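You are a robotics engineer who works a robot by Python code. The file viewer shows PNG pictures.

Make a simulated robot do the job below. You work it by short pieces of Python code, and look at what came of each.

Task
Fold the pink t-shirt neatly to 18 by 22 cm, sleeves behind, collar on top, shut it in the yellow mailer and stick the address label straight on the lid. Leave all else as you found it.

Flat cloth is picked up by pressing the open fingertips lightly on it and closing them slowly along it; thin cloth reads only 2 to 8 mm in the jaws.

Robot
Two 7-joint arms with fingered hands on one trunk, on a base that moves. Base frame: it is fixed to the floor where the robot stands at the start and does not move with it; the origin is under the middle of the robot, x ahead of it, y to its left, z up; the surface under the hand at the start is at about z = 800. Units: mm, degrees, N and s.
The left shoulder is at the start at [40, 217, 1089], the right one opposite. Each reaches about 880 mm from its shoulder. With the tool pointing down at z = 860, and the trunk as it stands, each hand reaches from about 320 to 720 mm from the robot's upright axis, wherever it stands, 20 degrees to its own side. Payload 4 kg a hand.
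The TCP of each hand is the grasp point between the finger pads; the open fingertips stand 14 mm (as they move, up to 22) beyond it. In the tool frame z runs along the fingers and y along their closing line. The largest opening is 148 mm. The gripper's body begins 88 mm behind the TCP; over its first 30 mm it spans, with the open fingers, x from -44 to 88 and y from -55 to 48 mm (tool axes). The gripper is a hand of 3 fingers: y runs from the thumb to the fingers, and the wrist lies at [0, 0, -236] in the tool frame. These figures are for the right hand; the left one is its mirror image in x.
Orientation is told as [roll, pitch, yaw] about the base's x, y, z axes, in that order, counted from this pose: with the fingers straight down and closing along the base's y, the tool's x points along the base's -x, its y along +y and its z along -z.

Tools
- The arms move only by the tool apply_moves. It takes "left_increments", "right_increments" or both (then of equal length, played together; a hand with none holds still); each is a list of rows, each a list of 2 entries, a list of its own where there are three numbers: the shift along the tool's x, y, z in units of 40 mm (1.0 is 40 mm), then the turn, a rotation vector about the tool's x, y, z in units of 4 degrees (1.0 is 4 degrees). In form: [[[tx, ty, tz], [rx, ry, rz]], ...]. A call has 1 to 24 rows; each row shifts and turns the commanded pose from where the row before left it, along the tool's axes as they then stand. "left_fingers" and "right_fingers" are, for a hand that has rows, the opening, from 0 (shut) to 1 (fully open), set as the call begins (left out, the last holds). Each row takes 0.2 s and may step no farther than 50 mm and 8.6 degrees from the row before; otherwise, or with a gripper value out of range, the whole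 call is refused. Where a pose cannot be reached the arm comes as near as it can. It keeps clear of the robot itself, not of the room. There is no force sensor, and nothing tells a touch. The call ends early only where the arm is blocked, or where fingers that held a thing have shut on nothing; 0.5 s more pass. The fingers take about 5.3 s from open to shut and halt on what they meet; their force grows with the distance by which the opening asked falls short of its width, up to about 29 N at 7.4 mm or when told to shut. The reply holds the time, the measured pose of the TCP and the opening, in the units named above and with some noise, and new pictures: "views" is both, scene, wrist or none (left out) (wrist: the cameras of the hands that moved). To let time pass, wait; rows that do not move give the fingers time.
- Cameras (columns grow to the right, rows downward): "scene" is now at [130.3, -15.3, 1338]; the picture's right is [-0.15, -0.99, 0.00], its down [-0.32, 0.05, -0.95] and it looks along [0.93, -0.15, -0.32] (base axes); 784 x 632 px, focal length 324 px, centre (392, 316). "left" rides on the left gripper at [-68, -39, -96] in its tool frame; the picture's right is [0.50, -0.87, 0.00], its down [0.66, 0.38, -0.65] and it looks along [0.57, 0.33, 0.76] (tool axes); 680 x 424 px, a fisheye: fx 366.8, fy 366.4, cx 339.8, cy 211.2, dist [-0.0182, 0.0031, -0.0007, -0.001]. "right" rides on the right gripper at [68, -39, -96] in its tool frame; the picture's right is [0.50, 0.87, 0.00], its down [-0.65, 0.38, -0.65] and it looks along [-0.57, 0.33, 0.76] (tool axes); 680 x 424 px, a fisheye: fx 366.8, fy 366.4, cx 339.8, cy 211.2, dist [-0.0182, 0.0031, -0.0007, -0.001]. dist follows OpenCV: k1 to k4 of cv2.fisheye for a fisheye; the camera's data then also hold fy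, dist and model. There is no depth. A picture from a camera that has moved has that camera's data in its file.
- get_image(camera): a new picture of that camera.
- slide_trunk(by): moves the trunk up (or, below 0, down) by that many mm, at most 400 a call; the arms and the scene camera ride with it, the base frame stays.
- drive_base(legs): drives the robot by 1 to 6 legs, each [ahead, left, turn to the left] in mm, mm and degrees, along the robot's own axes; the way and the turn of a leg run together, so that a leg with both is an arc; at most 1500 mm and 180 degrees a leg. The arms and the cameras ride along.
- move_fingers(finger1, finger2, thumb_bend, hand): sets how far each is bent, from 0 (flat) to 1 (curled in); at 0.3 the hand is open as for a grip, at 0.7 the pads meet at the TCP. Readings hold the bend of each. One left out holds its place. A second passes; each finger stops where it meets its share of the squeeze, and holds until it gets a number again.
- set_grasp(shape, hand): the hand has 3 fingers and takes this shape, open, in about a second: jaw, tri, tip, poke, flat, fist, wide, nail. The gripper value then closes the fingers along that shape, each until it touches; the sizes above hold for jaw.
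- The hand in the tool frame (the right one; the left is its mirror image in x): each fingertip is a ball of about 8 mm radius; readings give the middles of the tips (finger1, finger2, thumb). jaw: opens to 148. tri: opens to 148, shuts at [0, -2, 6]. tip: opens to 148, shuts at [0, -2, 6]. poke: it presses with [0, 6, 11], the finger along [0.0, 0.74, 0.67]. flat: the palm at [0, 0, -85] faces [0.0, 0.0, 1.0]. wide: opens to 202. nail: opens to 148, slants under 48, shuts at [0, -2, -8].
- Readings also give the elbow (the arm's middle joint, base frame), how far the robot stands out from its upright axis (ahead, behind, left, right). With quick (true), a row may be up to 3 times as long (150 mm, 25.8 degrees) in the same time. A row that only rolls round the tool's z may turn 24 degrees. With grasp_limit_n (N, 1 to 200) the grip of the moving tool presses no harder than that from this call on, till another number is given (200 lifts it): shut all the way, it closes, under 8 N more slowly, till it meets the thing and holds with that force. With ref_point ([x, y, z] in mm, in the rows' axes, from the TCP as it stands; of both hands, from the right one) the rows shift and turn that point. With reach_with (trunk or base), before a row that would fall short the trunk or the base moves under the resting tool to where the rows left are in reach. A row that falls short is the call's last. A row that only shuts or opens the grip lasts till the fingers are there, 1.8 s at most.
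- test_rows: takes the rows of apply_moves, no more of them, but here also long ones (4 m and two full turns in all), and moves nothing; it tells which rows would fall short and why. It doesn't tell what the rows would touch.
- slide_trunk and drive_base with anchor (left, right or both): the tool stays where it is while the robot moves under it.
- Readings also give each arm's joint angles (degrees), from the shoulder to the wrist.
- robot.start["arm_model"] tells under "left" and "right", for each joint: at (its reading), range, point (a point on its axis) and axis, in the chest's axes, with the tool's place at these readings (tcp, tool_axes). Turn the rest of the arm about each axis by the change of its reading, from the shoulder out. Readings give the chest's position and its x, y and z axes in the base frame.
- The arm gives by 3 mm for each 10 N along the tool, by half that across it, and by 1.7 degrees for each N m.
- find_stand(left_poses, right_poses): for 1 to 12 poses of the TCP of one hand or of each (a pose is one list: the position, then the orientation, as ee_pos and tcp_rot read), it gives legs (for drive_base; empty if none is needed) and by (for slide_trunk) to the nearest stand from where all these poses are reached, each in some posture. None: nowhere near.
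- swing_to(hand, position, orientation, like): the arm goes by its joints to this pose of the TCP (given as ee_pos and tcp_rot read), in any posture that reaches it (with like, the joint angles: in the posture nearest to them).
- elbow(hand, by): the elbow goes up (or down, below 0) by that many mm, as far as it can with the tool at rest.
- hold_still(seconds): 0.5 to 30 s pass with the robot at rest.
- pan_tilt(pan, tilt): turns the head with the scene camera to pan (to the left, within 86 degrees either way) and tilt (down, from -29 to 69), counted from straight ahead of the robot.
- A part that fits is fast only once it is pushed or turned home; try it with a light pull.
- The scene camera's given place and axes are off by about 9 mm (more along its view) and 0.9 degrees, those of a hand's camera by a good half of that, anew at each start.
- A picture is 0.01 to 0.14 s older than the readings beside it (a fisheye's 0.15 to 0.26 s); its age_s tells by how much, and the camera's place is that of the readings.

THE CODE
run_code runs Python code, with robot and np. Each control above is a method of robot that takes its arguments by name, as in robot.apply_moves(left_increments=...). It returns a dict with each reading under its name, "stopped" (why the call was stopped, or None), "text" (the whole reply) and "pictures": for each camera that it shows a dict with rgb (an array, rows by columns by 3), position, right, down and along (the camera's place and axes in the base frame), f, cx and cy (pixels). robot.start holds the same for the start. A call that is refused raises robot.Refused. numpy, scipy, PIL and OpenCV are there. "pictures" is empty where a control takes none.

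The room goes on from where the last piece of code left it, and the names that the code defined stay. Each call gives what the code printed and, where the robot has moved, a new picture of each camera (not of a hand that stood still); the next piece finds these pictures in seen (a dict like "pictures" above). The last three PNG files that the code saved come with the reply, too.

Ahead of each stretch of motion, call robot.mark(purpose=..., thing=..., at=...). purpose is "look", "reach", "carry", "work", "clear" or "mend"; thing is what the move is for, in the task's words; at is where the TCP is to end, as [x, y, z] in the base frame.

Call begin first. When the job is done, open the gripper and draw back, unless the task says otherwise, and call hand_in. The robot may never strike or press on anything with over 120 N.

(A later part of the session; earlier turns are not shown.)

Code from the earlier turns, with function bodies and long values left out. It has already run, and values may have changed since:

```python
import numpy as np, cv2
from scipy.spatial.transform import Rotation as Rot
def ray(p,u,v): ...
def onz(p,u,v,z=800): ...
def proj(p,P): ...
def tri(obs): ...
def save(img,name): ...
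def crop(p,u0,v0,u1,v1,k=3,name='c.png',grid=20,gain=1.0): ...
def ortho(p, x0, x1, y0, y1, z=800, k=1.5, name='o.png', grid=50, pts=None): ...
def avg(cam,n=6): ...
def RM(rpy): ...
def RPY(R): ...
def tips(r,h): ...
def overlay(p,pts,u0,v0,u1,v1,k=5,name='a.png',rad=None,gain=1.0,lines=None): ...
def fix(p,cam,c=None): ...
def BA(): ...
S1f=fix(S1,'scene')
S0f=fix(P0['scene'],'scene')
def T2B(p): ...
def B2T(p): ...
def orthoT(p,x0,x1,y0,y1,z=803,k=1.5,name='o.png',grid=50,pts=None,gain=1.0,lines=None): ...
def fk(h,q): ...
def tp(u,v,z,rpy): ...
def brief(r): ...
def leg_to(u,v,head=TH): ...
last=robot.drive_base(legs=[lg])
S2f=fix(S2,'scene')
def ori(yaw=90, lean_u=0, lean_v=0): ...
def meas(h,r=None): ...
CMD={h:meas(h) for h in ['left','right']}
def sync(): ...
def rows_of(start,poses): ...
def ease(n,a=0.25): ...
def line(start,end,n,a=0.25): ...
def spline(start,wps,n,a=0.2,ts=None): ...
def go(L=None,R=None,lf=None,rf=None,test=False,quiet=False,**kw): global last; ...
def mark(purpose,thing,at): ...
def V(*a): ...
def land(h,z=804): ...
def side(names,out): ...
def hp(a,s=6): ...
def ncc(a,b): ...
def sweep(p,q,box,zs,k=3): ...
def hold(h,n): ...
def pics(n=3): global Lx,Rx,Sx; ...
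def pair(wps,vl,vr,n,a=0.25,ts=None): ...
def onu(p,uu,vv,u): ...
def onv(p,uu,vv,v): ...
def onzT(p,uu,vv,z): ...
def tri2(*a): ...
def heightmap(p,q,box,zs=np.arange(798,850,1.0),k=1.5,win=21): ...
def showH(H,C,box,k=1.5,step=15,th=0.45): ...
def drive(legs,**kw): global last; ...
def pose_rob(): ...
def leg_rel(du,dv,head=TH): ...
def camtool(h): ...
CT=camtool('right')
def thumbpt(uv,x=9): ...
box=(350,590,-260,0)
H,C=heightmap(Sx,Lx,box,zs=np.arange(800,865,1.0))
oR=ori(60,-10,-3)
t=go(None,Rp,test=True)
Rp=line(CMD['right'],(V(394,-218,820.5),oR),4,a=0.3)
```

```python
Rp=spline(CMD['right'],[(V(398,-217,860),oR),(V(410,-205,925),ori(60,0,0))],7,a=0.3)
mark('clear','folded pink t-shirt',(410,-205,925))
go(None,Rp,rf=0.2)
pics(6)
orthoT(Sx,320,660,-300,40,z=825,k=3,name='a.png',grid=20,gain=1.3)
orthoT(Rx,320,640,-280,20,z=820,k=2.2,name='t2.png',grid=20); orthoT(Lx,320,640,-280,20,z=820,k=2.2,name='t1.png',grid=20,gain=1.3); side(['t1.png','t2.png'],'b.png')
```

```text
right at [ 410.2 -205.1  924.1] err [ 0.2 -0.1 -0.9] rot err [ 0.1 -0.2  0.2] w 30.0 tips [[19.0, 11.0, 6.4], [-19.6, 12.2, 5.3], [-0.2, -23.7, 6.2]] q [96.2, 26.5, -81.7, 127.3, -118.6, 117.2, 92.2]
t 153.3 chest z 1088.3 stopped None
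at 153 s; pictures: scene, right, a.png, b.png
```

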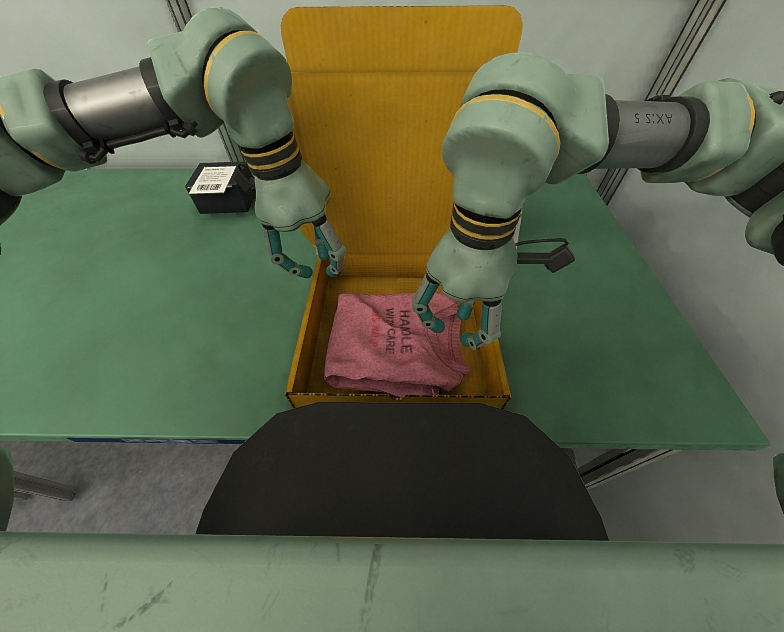

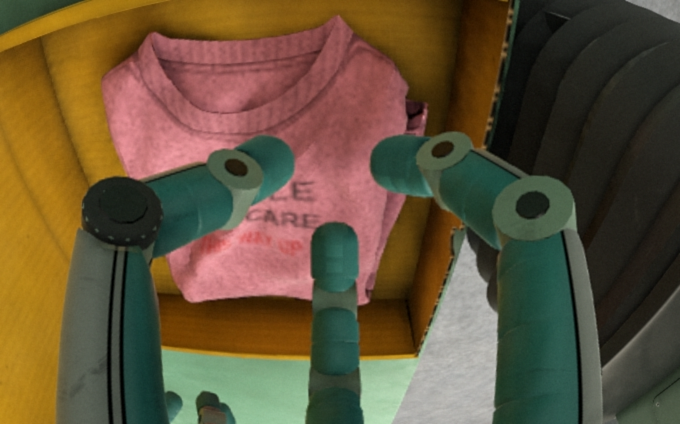

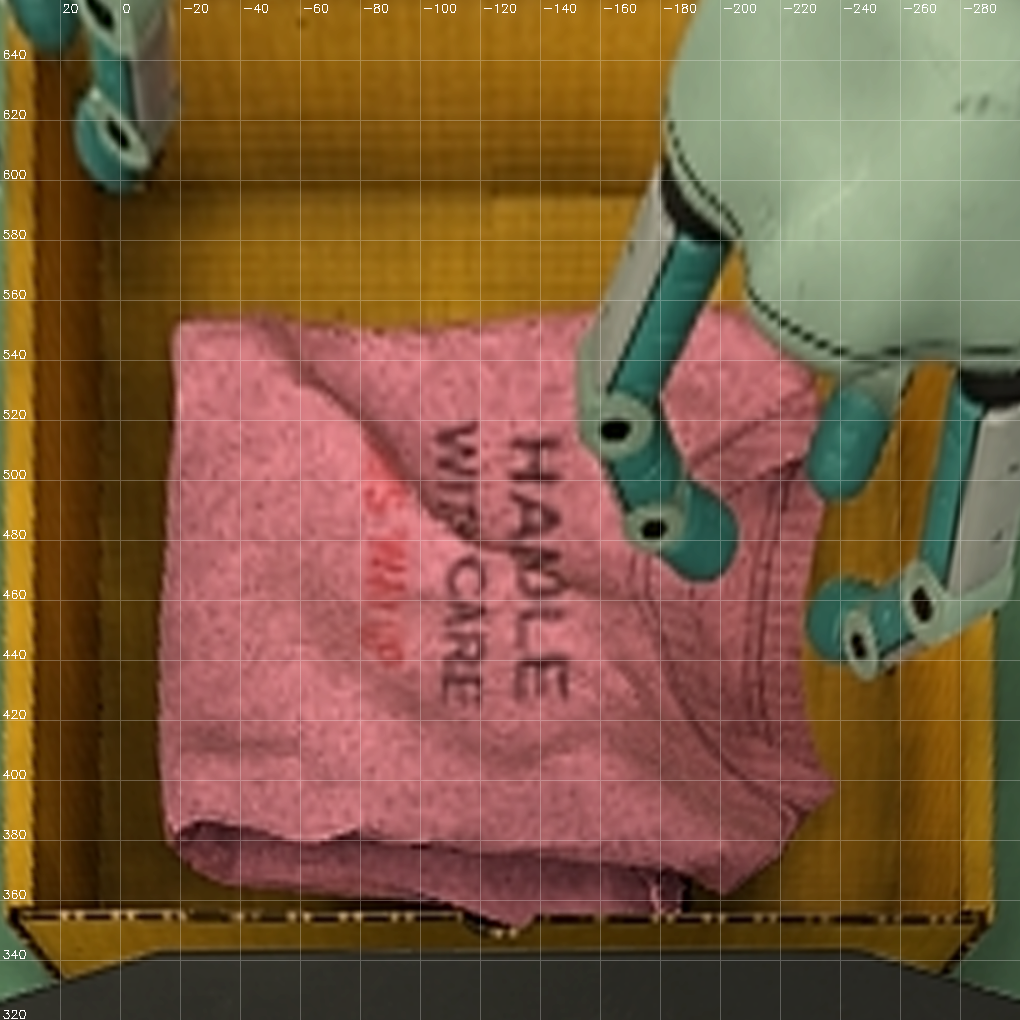

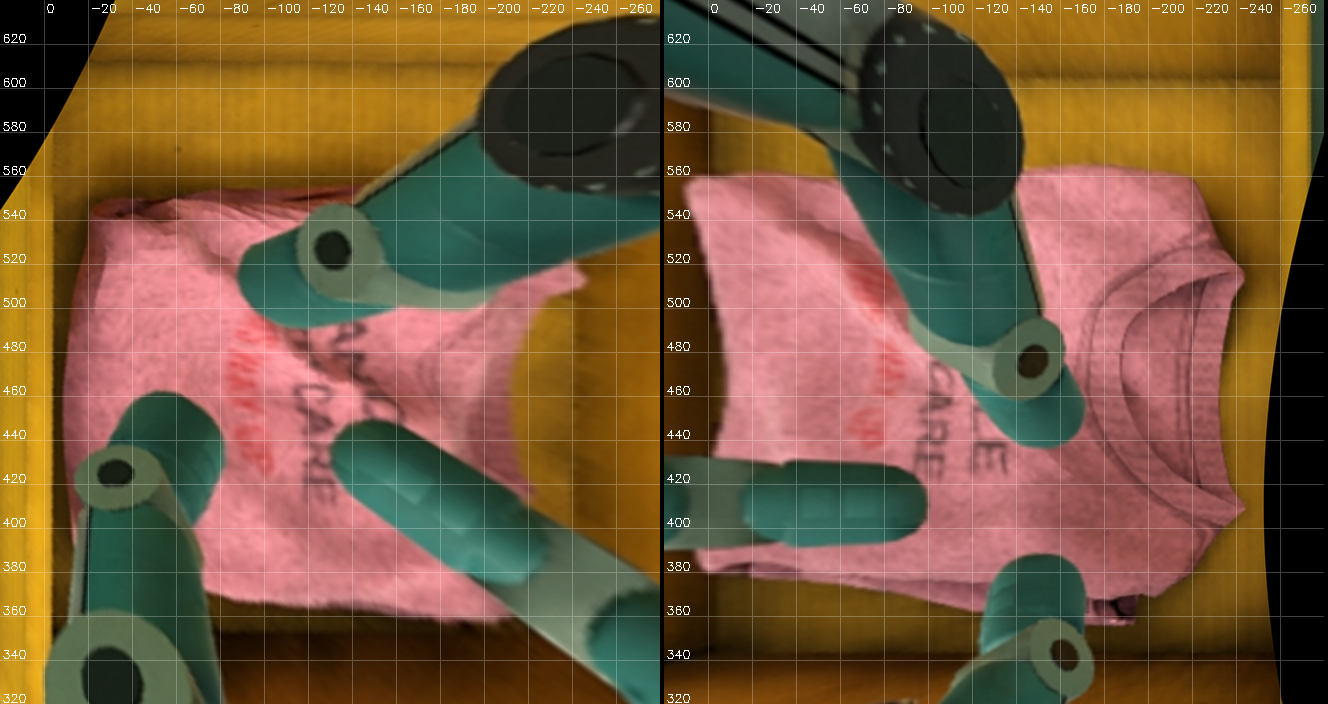

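```python
Lp=spline(CMD['left'],[(V(497,-95,900),ori(90)),(V(492,-118,860),ori(90)),(V(492,-118,826),ori(90))],11,a=0.25)
Rp=line(CMD['right'],(V(385,-215,920),ori(85,8,8)),11,a=0.25)
t=go(Lp,Rp,test=True)
if 'every row is in reach' in t['text']:
    mark('reach','folded pink t-shirt',(492,-118,826))
    go(Lp,Rp)
```

```text
left_increments max step 24.37106985397172 1.6467497996132046
right_increments max step 3.024572355701234 3.026510355023445
every row is in reach
left fingertips at the last pose, as now bent (base frame): [[439.0, -219.0, 820.0], [429.0, -257.0, 820.0], [467.0, -247.0, 820.0]]
right fingertips at the last pose, as now bent (base frame): [[301.0, -321.0, 909.0], [312.0, -284.0, 916.0], [339.0, -315.0, 917.0]]
left at [ 492.1 -118.   826.6] err [0.1 0.  0.6] rot err [ 0.1 -0.  -0.1] w 28.9 tips [[-19.0, 10.6, 5.7], [19.1, 10.6, 6.3], [-0.1, -21.9, 6.7]] q [88.1, 16.1, -92.1, 105.2, -126.7, 106.7, 55.3]
right at [ 384.4 -216.1  919.6] err [-0.6 -1.1 -0.4] rot err [ 0.2 -0.1  0.1] w 30.0 tips [[19.0, 11.0, 6.4], [-19.6, 12.2, 5.3], [-0.2, -23.7, 6.2]] q [95.6, 32.6, -80.1, 142.2, -122.2, 108.6, 80.0]
t 156.2 chest z 1088.3 stopped None
at 156 s; pictures: scene, right, left
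```

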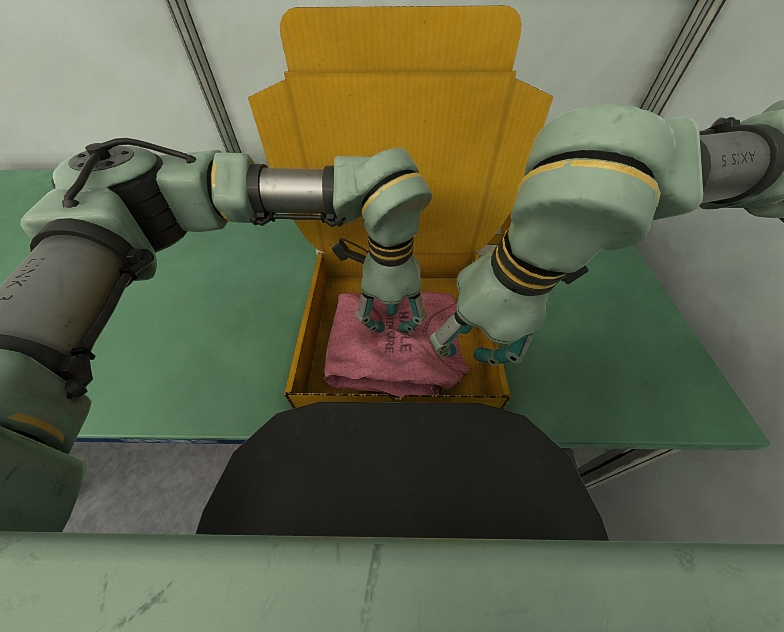

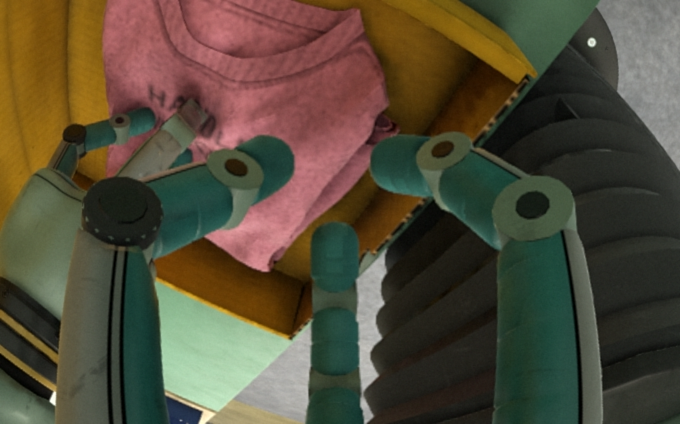

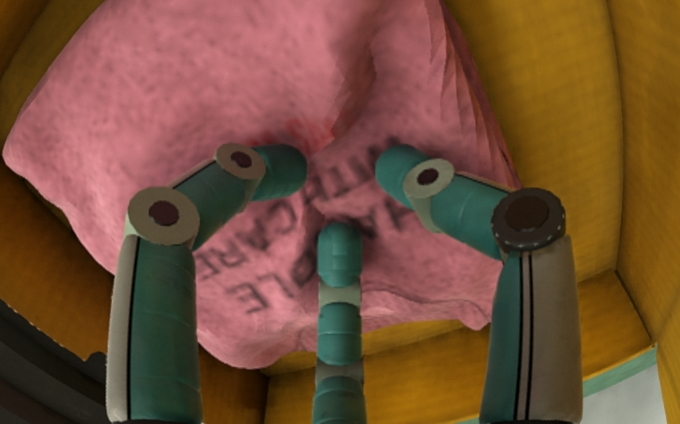

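```python
Lp=line(CMD['left'],(V(522,-118,825.7),ori(91)),5,a=0.3)
mark('carry','folded pink t-shirt',(522,-118,826))
go(Lp)
pics(6)
orthoT(Sx,320,660,-300,40,z=815,k=3,name='a.png',grid=20,gain=1.3)
orthoT(Rx,320,640,-280,20,z=815,k=2.2,name='b.png',grid=20)
```

```text
left at [ 521.8 -117.9  826.6] err [-0.2  0.1  0.9] rot err [ 0.2  0.2 -0.1] w 28.9 tips [[-20.4, 12.4, 7.1], [19.7, 11.0, 5.5], [-0.5, -22.6, 5.9]] q [88.6, 15.2, -92.6, 98.2, -125.3, 105.9, 50.5]
t 157.9 chest z 1088.3 stopped None
at 158 s; pictures: scene, left, a.png, b.png
```

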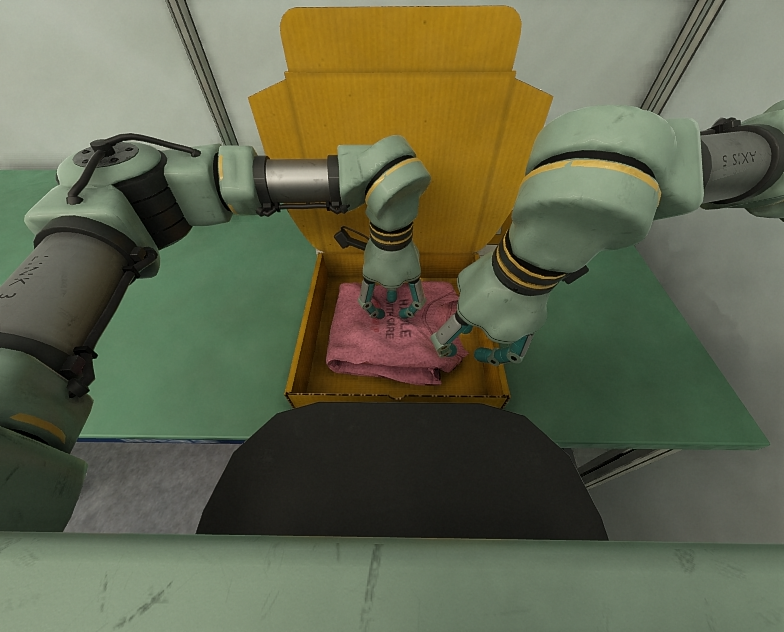

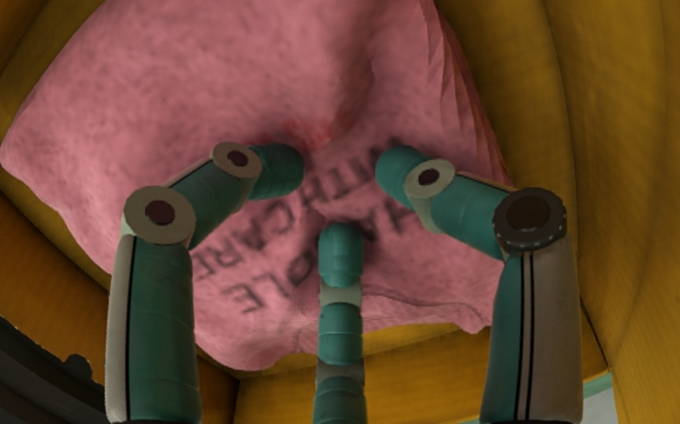

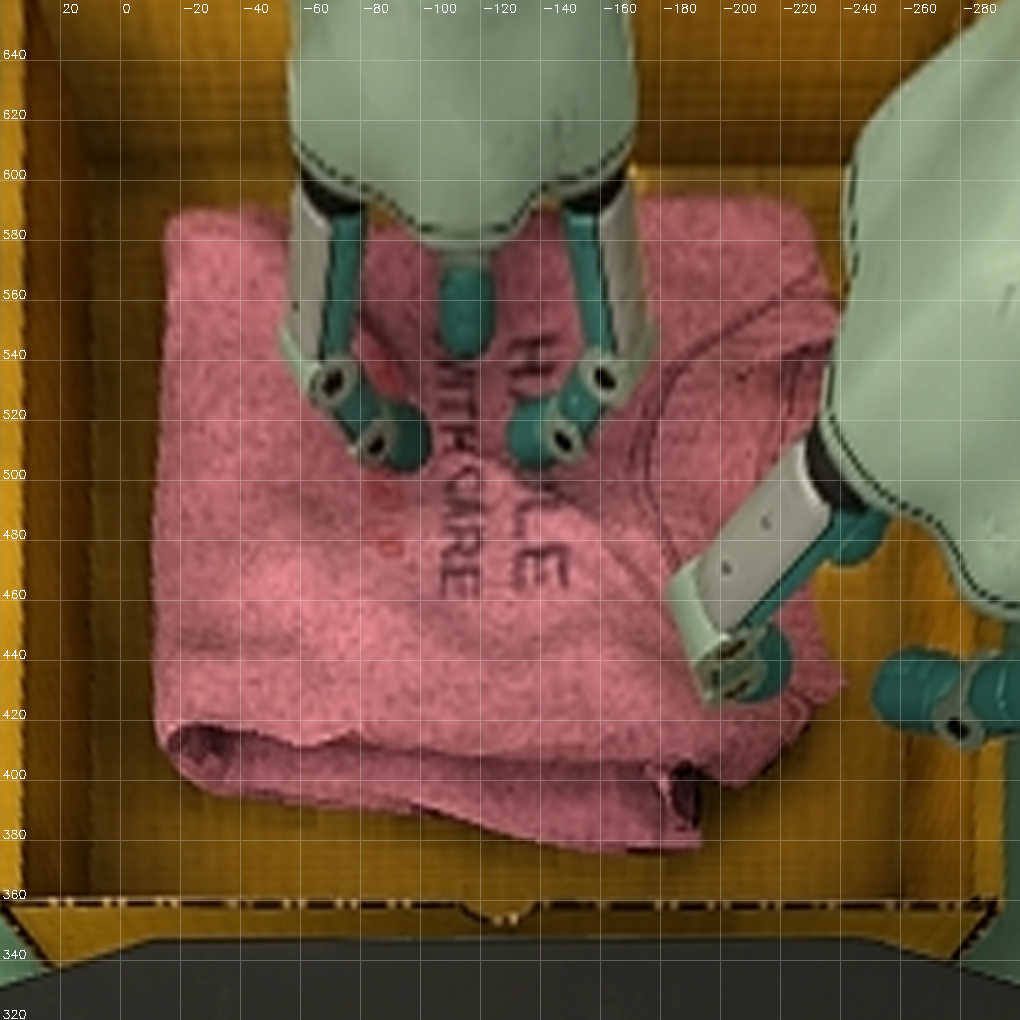

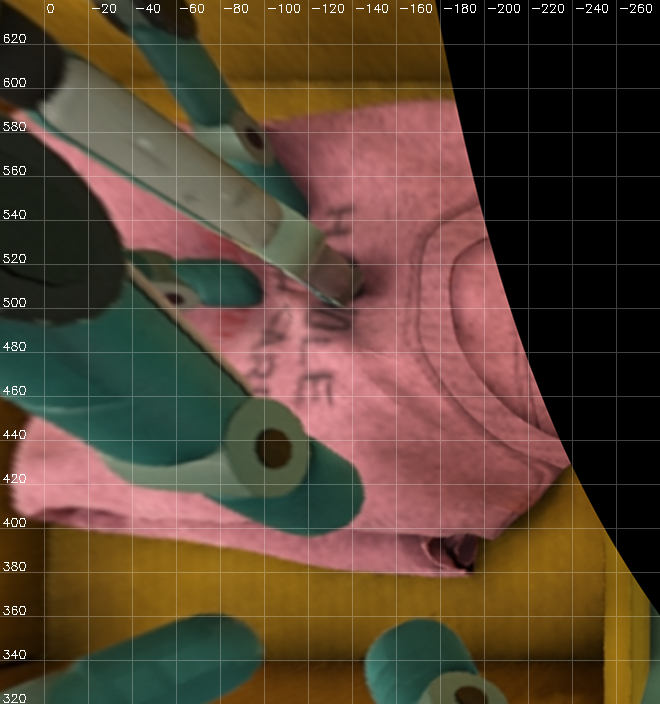

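```python
oR=ori(90,8,0)
Lp=spline(CMD['left'],[(V(518,-116,880),ori(90)),(V(505,-50,950),ori(80,0,-8)),(V(510,40,1030),ori(62,0,-15))],14,a=0.25)
Rp=spline(CMD['right'],[(V(392,-175,895),oR),(V(392,-160,860),oR),(V(392,-160,822),oR)],14,a=0.25)
t=go(Lp,Rp,test=True)
if 'every row is in reach' in t['text']:
    mark('mend','folded pink t-shirt',(392,-160,822))
    go(Lp,Rp,lf=0.3,rf=0.48)
    pics(4); print(B2T(tips(last,'right')))
    orthoT(Sx,320,660,-300,40,z=815,k=3,name='a.png',grid=20,gain=1.3)
```

```text
left_increments max step 25.274428038577796 3.5024635752376985
right_increments max step 14.779451146814113 1.6858428917422383
every row is in reach
left fingertips at the last pose, as now bent (base frame): [[508.0, -72.0, 1017.0], [481.0, -101.0, 1027.0], [520.0, -110.0, 1027.0]]
right fingertips at the last pose, as now bent (base frame): [[323.0, -272.0, 814.0], [332.0, -234.0, 815.0], [360.0, -262.0, 819.0]]
left at [ 510.4   41.1 1030. ] err [0.4 1.1 0. ] rot err [-0.1  0.2 -0.1] w 45.2 tips [[-26.9, 16.5, 6.4], [27.0, 14.6, 5.8], [0.0, -30.3, 5.7]] q [106.4, 44.9, -80.9, 104.8, -103.8, 113.9, -1.1]
right at [ 392.1 -160.1  822.3] err [ 0.1 -0.1  0.3] rot err [ 0.2 -0.1  0.1] w 71.1 tips [[38.4, 21.5, 6.3], [-36.7, 22.1, 5.8], [-0.2, -44.1, 5.6]] q [89.5, 16.7, -96.6, 133.3, -137.1, 108.0, 82.5]
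t 161.3 chest z 1088.3 stopped None
[[ 371.8 -198.5  812.9]
 [ 371.  -123.4  813.6]
 [ 436.5 -159.8  823. ]]
at 161 s; pictures: scene, right, left, a.png
```

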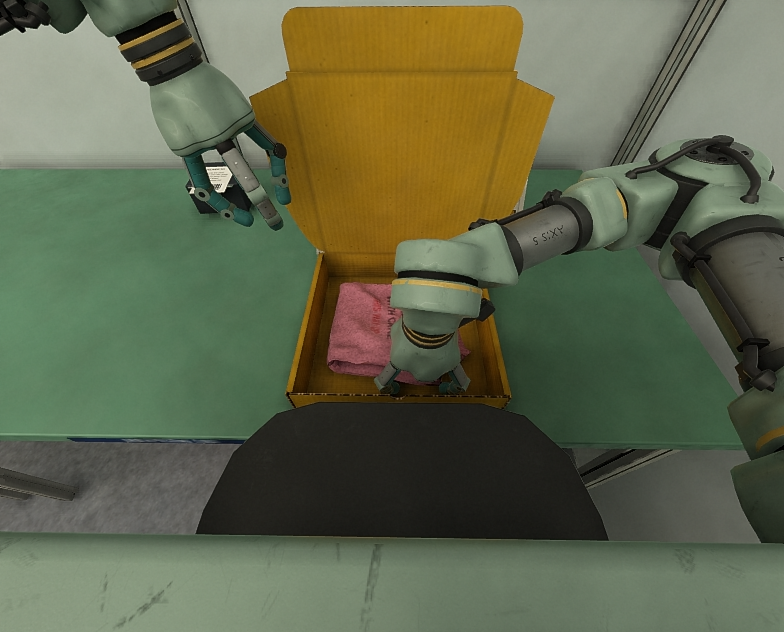

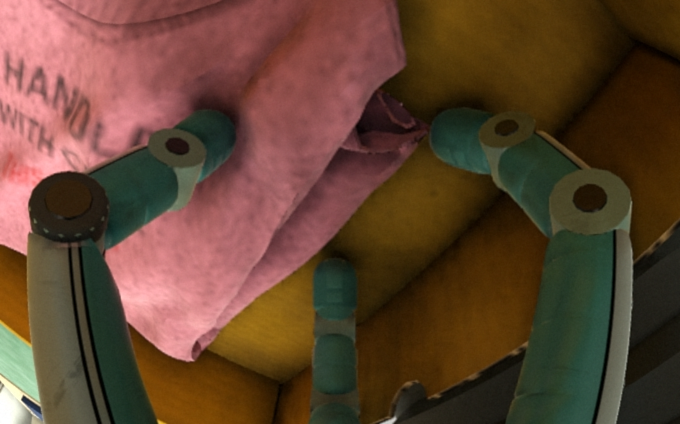

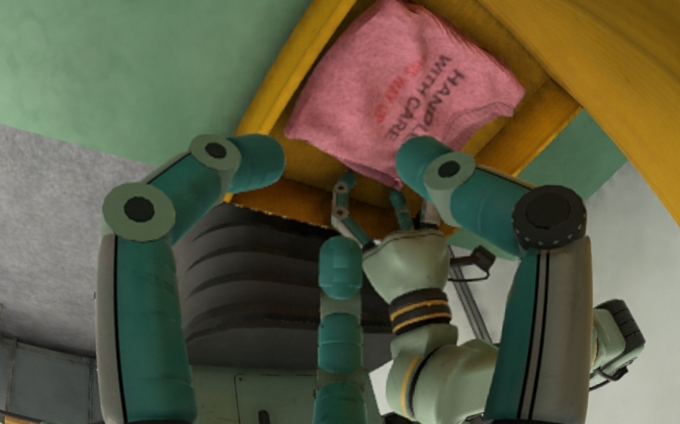

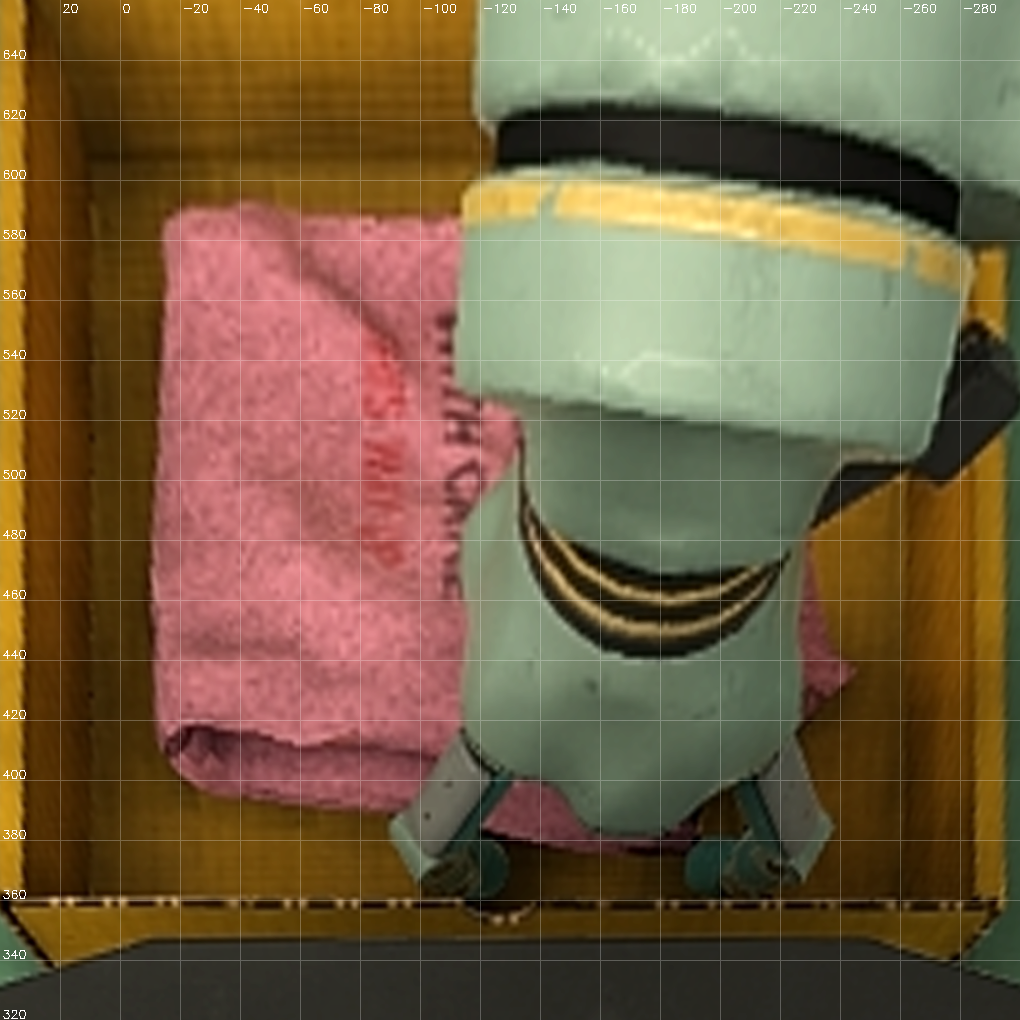

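```python
Rp=line(CMD['right'],(V(408.5,-157,823),oR),6,a=0)
mark('mend','folded pink t-shirt',(408.5,-157,823))
go(None,Rp+[Rp[-1]],rf=0.26)
pics(2); crop(Rx,100,20,560,380,k=2,name='t1.png')
Rp=spline(CMD['right'],[(V(403,-157,842),oR),(V(400,-165,890),ori(92,4,0)),(V(430,-225,960),ori(100,0,8))],11,a=0.25)
mark('clear','folded pink t-shirt',(430,-225,960))
go(None,Rp,rf=0.3)
pics(6)
orthoT(Sx,320,660,-300,40,z=815,k=3,name='a.png',grid=20,gain=1.3)
orthoT(Rx,320,640,-280,20,z=820,k=2.2,name='t2.png',grid=20); orthoT(Lx,320,640,-280,20,z=820,k=2.2,name='t3.png',grid=20,gain=1.3); side(['t3.png','t2.png'],'b.png')
```

```text
right at [ 408.1 -157.   823.2] err [-0.4 -0.   0.2] rot err [ 0.2 -0.1  0.1] w 25.8 tips [[14.6, 9.5, 3.8], [-14.8, 9.0, 4.2], [0.1, -16.8, 3.8]] q [89.8, 17.1, -96.5, 130.1, -136.1, 106.9, 79.5]
t 163.3 chest z 1088.3 stopped None
right at [ 429.3 -225.4  959.7] err [-0.7 -0.4 -0.3] rot err [ 0.   0.  -0.2] w 43.5 tips [[26.0, 14.5, 5.4], [-25.8, 15.3, 5.8], [0.7, -30.4, 5.7]] q [100.9, 35.5, -81.1, 125.3, -108.9, 108.1, 46.9]
t 166.1 chest z 1088.2 stopped None
at 166 s; pictures: scene, right, t1.png, a.png, b.png
```

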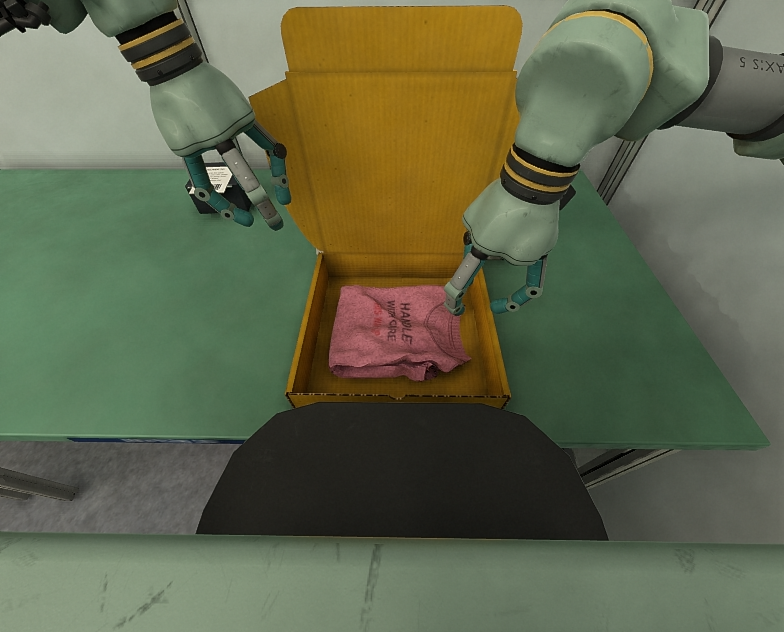

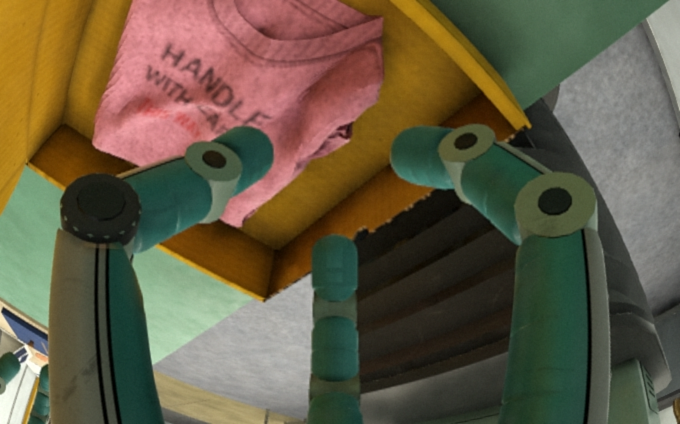

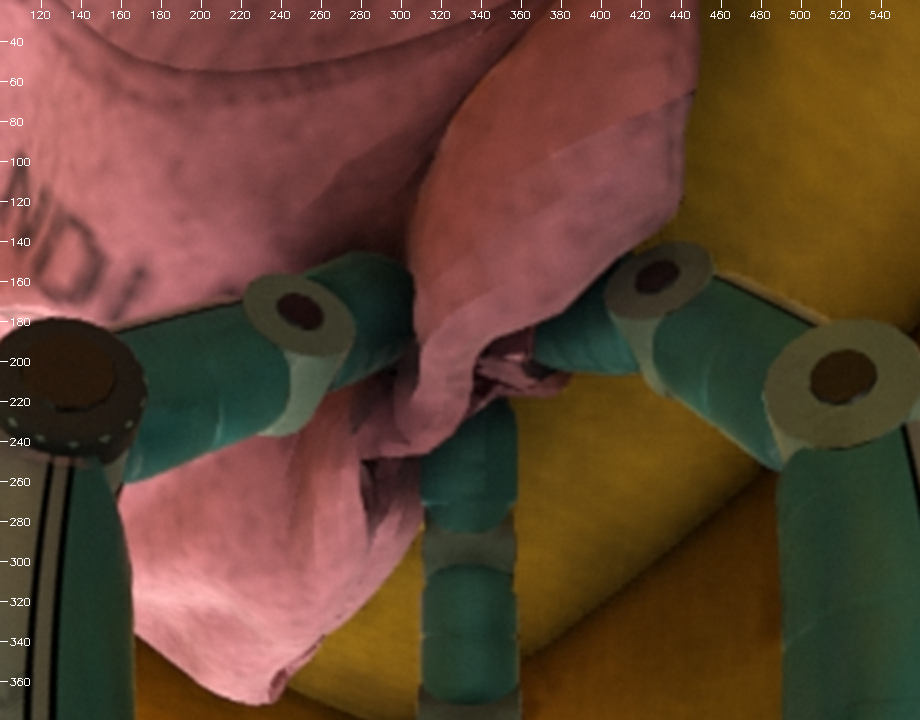

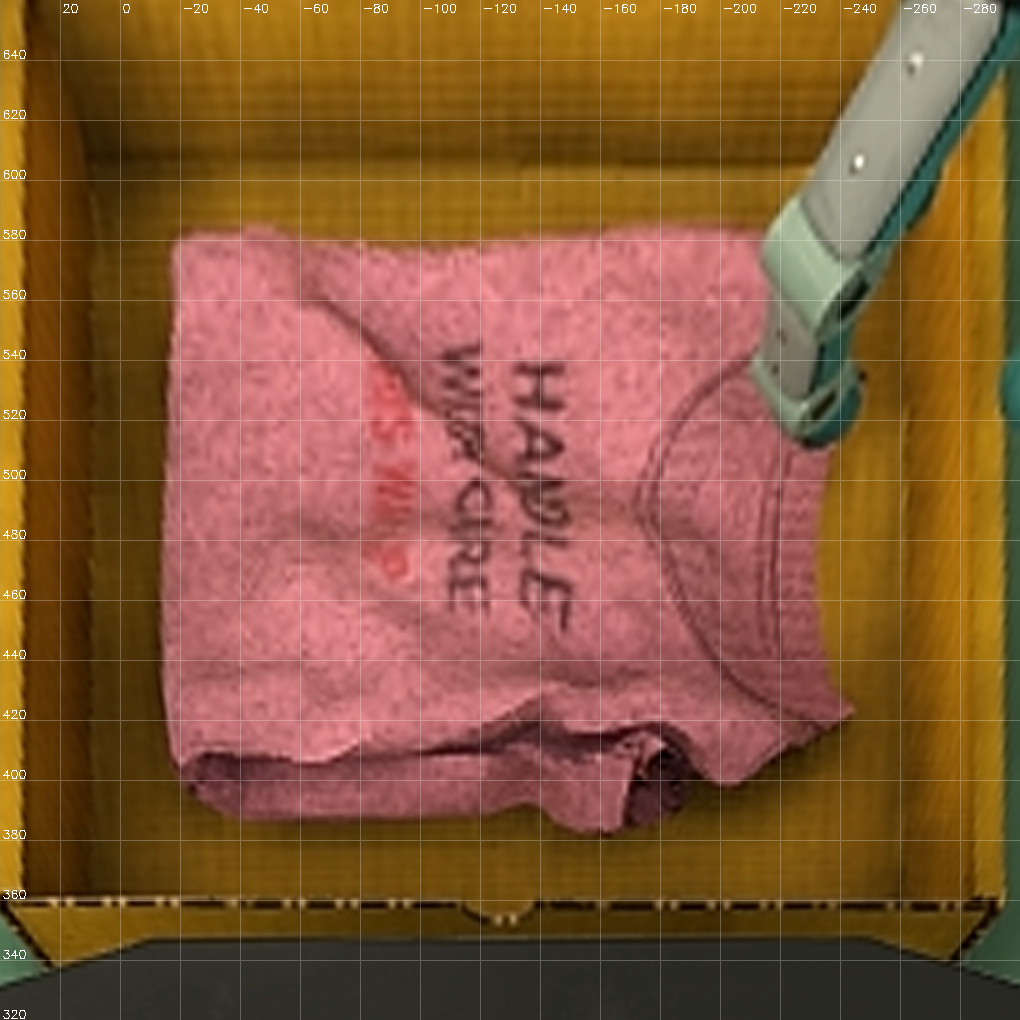

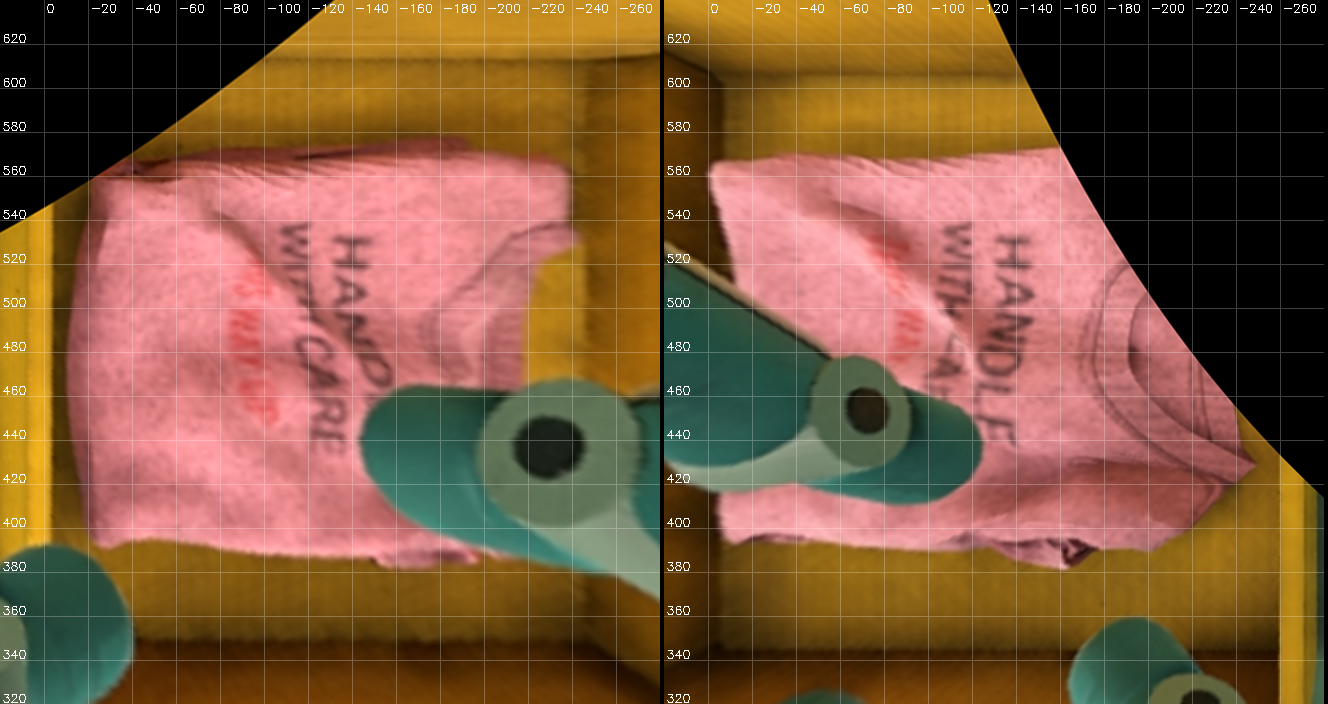

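```python
box=(375,590,-255,0)
H,C=heightmap(Sx,Rx,box,zs=np.arange(800,865,1.0)); showH(H,C,box,th=0.5)
H,C=heightmap(Sx,Lx,box,zs=np.arange(800,865,1.0)); showH(H,C,box,th=0.5)
crop(Sx,300,260,500,400,k=6,name='a.png',gain=1.3)
```

```text
-7 -22 -37 -52 -67 -82 -97 -112 -127 -142 -157 -172 -187 -202 -217 -232 -247
 583:   .   .   .  34  35  36  30  32   .   .   .   .   .   .   .   .   .
 568:   .  37  39   .  34  32  27  31  33  32  30   .   .   .   .   .   .
 553:   .  37  42   .  33  32   .   .  29  30  32   .   .   .   .   .   .
 538:   .  33   .   .  38   .  23  22  22  23   .   .   .   .   .   .   .
 523:   .  28   .  30   .  33   .  22  22  22  23  26   .  64   .   .   .
 508:   .   .   .  27   .   .   .   .  22  21  20  22  26   .   .   .   .
 493:   .   .   .   .  22  21  21  29   .  22  21  20   .   .   .   .   .
 478:   .   .   .   .   .   .   .   .   .   .   .   .   3   .   .   .   .
 463:   .   .   .   .   .   .   .   .   .  36  35  29   .   .   .   .   .
 448:   .   .   .   .   .   .   .   .   .  37  35   .  22   .   .   .   .
 433:   .   .   .   .   .   .   .   .   .   .   .   .   .  15  13   .   .
 418:   .   .   .   .   .   .   .   .   .   .   .   .   .   .   .  13  11
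 403:  32  31  30  30  30   .   .  40  47   .  40   .  41   .  31  22   4
 388:   .   .   9  12  13  14  15   .   .   .   .   .   .  27  30   5  19
       -7 -22 -37 -52 -67 -82 -97 -112 -127 -142 -157 -172 -187 -202 -217 -232 -247
 583:   .   .   .   .   .   .   .   .   .  43   .  47  48   .   .   .   .
 568:   .  31   .  53  54  54  54  52  28  50  50  32  51  30   .   .   .
 553:   .   .   .   .  33   .   .   .  31   .  31  32   .  31   .   .   .
 538:   .  32   .   .  36  29  22  21  21  22   .  31  29  25   .   .   .
 523:   .  30  31  29   .  33   .  22  21  21  22   .  27  26   .  36   .
 508:   .   .  29  26   .   .  28   .  20  20  20   .  26   .   .   .   .
 493:   .  15  27   .  21  20  21  28   .  21   .  20   .   .   .   8   .
 478:  57  25  25   .  25   .   .   .  33  48   .   .   .   .   .   7   .
 463:  11  13  26  30   .   .  33  36   .   .   .   .   .   .   .   .   .
 448:  60  14  28   .  37  38  34   .   .   .   .   .   .   .   .   .   .
 433:  62  29  28   .  34  39  41   .   .   .   .   .   .   .   .   .   .
 418:   .  31  36   .  35   .  42   0   .   .  44   .   .   .   .   .   .
 403:   .  30  30  29  29   .   .   .   .   .  39   .   .   .  52   .   .
 388:   .   .   .  12  13  15  17  19  21   .   .   .   .  29   .   .   .
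at 166 s; pictures: a.png
```

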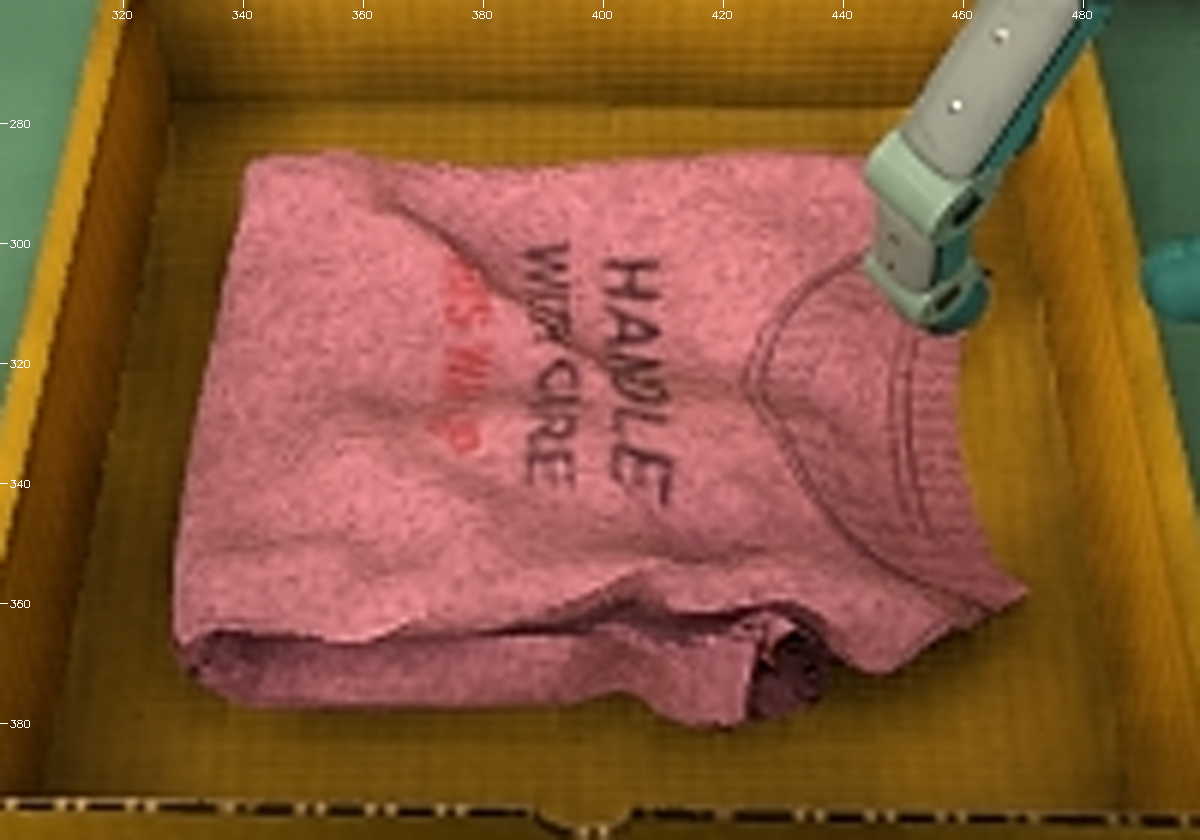

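```python
crop(Sx,235,0,575,130,k=4,name='a.png',gain=1.3)
crop(S2f,690,40,784,130,k=6,name='t1.png',gain=1.3); crop(S1f,720,30,784,170,k=4,name='t2.png',gain=1.3); crop(S0f,590,300,680,390,k=6,name='t3.png',gain=1.3); side(['t1.png','t2.png','t3.png'],'b.png')
```

```text
at 166 s; pictures: a.png, b.png
```

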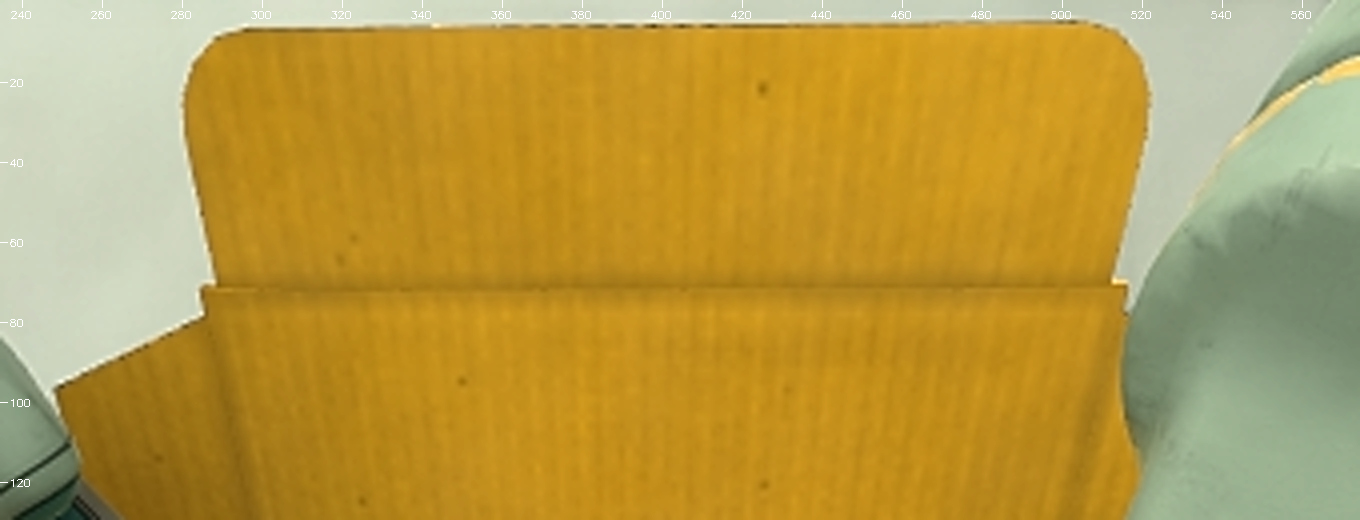

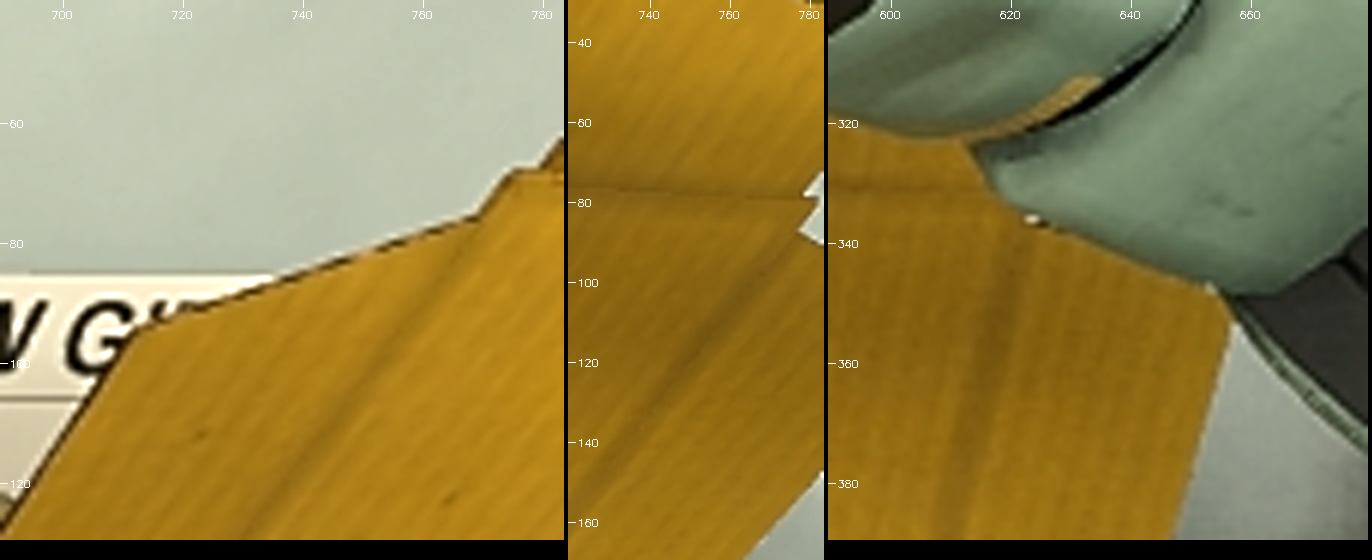

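```python
def T(obs): X,e=tri(obs); return B2T(X),e
print('wing L corner',T([(Sx,247.8,96),(S2f,711.3,94.3)]))
print('wing L root',T([(Sx,285.8,78.3),(S2f,769.2,75)]))
print('lid TL',T([(Sx,284.8,70.8),(S2f,774.8,67.5)]))
print('lid TR',T([(Sx,516.3,70.3),(S1f,782,78.5)]))
print('wing R root',T([(Sx,516.3,77.5),(S1f,777,86.8),(S0f,623,336)]))
print('wing R corner (u guess)',[onu(Sx,553,96,u) for u in (610,618,626)])
print('wing L knee',onu(S2f,648,191,620))
print('flap top',onu(Sx,400,5.5,622),onu(Sx,400,5.5,630))
b=onzT(S2f,586.5,254,801); print('card bottom left',b,'top left',onv(S2f,624.5,85.5,b[1]),'bottom right',onzT(S1f,670,282,801))
```

```text
wing L corner (array([ 621. ,   64.1, 1118.2]), [0.8, 0.8])
wing L root (array([ 620.5,   10.8, 1137.2]), [0.3, 0.3])
lid TL (array([ 621.2,   10.2, 1144.4]), [0.4, 0.4])
lid TR (array([ 618.7, -264.7, 1144.5]), [0.2, 0.2])
wing R root (array([ 621.8, -267.6, 1136.5]), [0.1, 0.1, 0.2])
wing R corner (u guess) [array([ 610. , -314.1, 1120.6]), array([ 618. , -317.4, 1118. ]), array([ 626. , -320.7, 1115.5])]
wing L knee [620.   63.5 987.9]
flap top [ 622.  -127.2 1200.6] [ 630.  -127.2 1199.5]
card bottom left [688.6  47.  801. ] top left [ 834.8   47.  1063.7] bottom right [ 674.3 -371.6  801. ]
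at 166 s; pictures: none, as the robot has not moved
```

```python
AX={'left':V(621.5,9,0),'right':V(621.5,-266,0)}; SG={'left':1,'right':-1}
def wing(h,th,back=0,d=36,z=1107,off=3.2):
    s=SG[h]; R=ori(90-60*s,0,-25*s); p=V(off,s*d,z)-R[:,2]*back
    Q=Rot.from_euler('z',s*th,degrees=True).as_matrix()
    return AX[h]+Q@p,Q@R
pl=wing('left',0,52); pr=wing('right',3,52); print(pl[0],pr[0])
Lp=spline(CMD['left'],[(V(535,72,1125),ori(45,0,-21)),(V(585,74,1168),ori(33,0,-25)),pl],16,a=0.2)
Rp=spline(CMD['right'],[(V(500,-315,1090),ori(130,0,19)),(V(580,-331,1168),ori(146,0,25)),pr],16,a=0.2)
t=go(Lp,Rp,test=True)
if 'every row is in reach' in t['text']:
    mark('reach','wings of the yellow mailer lid',pr[0])
    go(Lp,Rp)
    pics(3)
```

```text
[ 624.7   67.  1154.1] [ 621.7 -324.1 1154.1]
left_increments max step 16.838100938346447 2.7772958932479934
right_increments max step 27.396758465634438 4.180538073666432
every row is in reach
left fingertips at the last pose, as now bent (base frame): [[642.0, -79.0, 1137.0], [590.0, -91.0, 1149.0], [629.0, -126.0, 1160.0]]
right fingertips at the last pose, as now bent (base frame): [[524.0, -499.0, 1138.0], [488.0, -463.0, 1149.0], [538.0, -454.0, 1160.0]]
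left at [ 625.5   67.1 1154.8] err [0.8 0.1 0.7] rot err [0.1 0.2 0.2] w 45.2 tips [[-26.9, 16.5, 6.4], [27.0, 14.6, 5.8], [0.0, -30.3, 5.7]] q [119.0, 30.9, -91.6, 54.2, -100.1, 128.4, -72.4]
right at [ 621.1 -324.5 1154.4] err [-0.6 -0.5  0.3] rot err [ 0.  -0.1 -0.1] w 43.5 tips [[26.0, 14.5, 5.4], [-25.8, 15.3, 5.8], [0.7, -30.4, 5.7]] q [119.0, 32.7, -90.6, 58.5, -98.9, 125.2, -65.6]
t 170.5 chest z 1088.2 stopped None
at 171 s; pictures: scene, right, left
```

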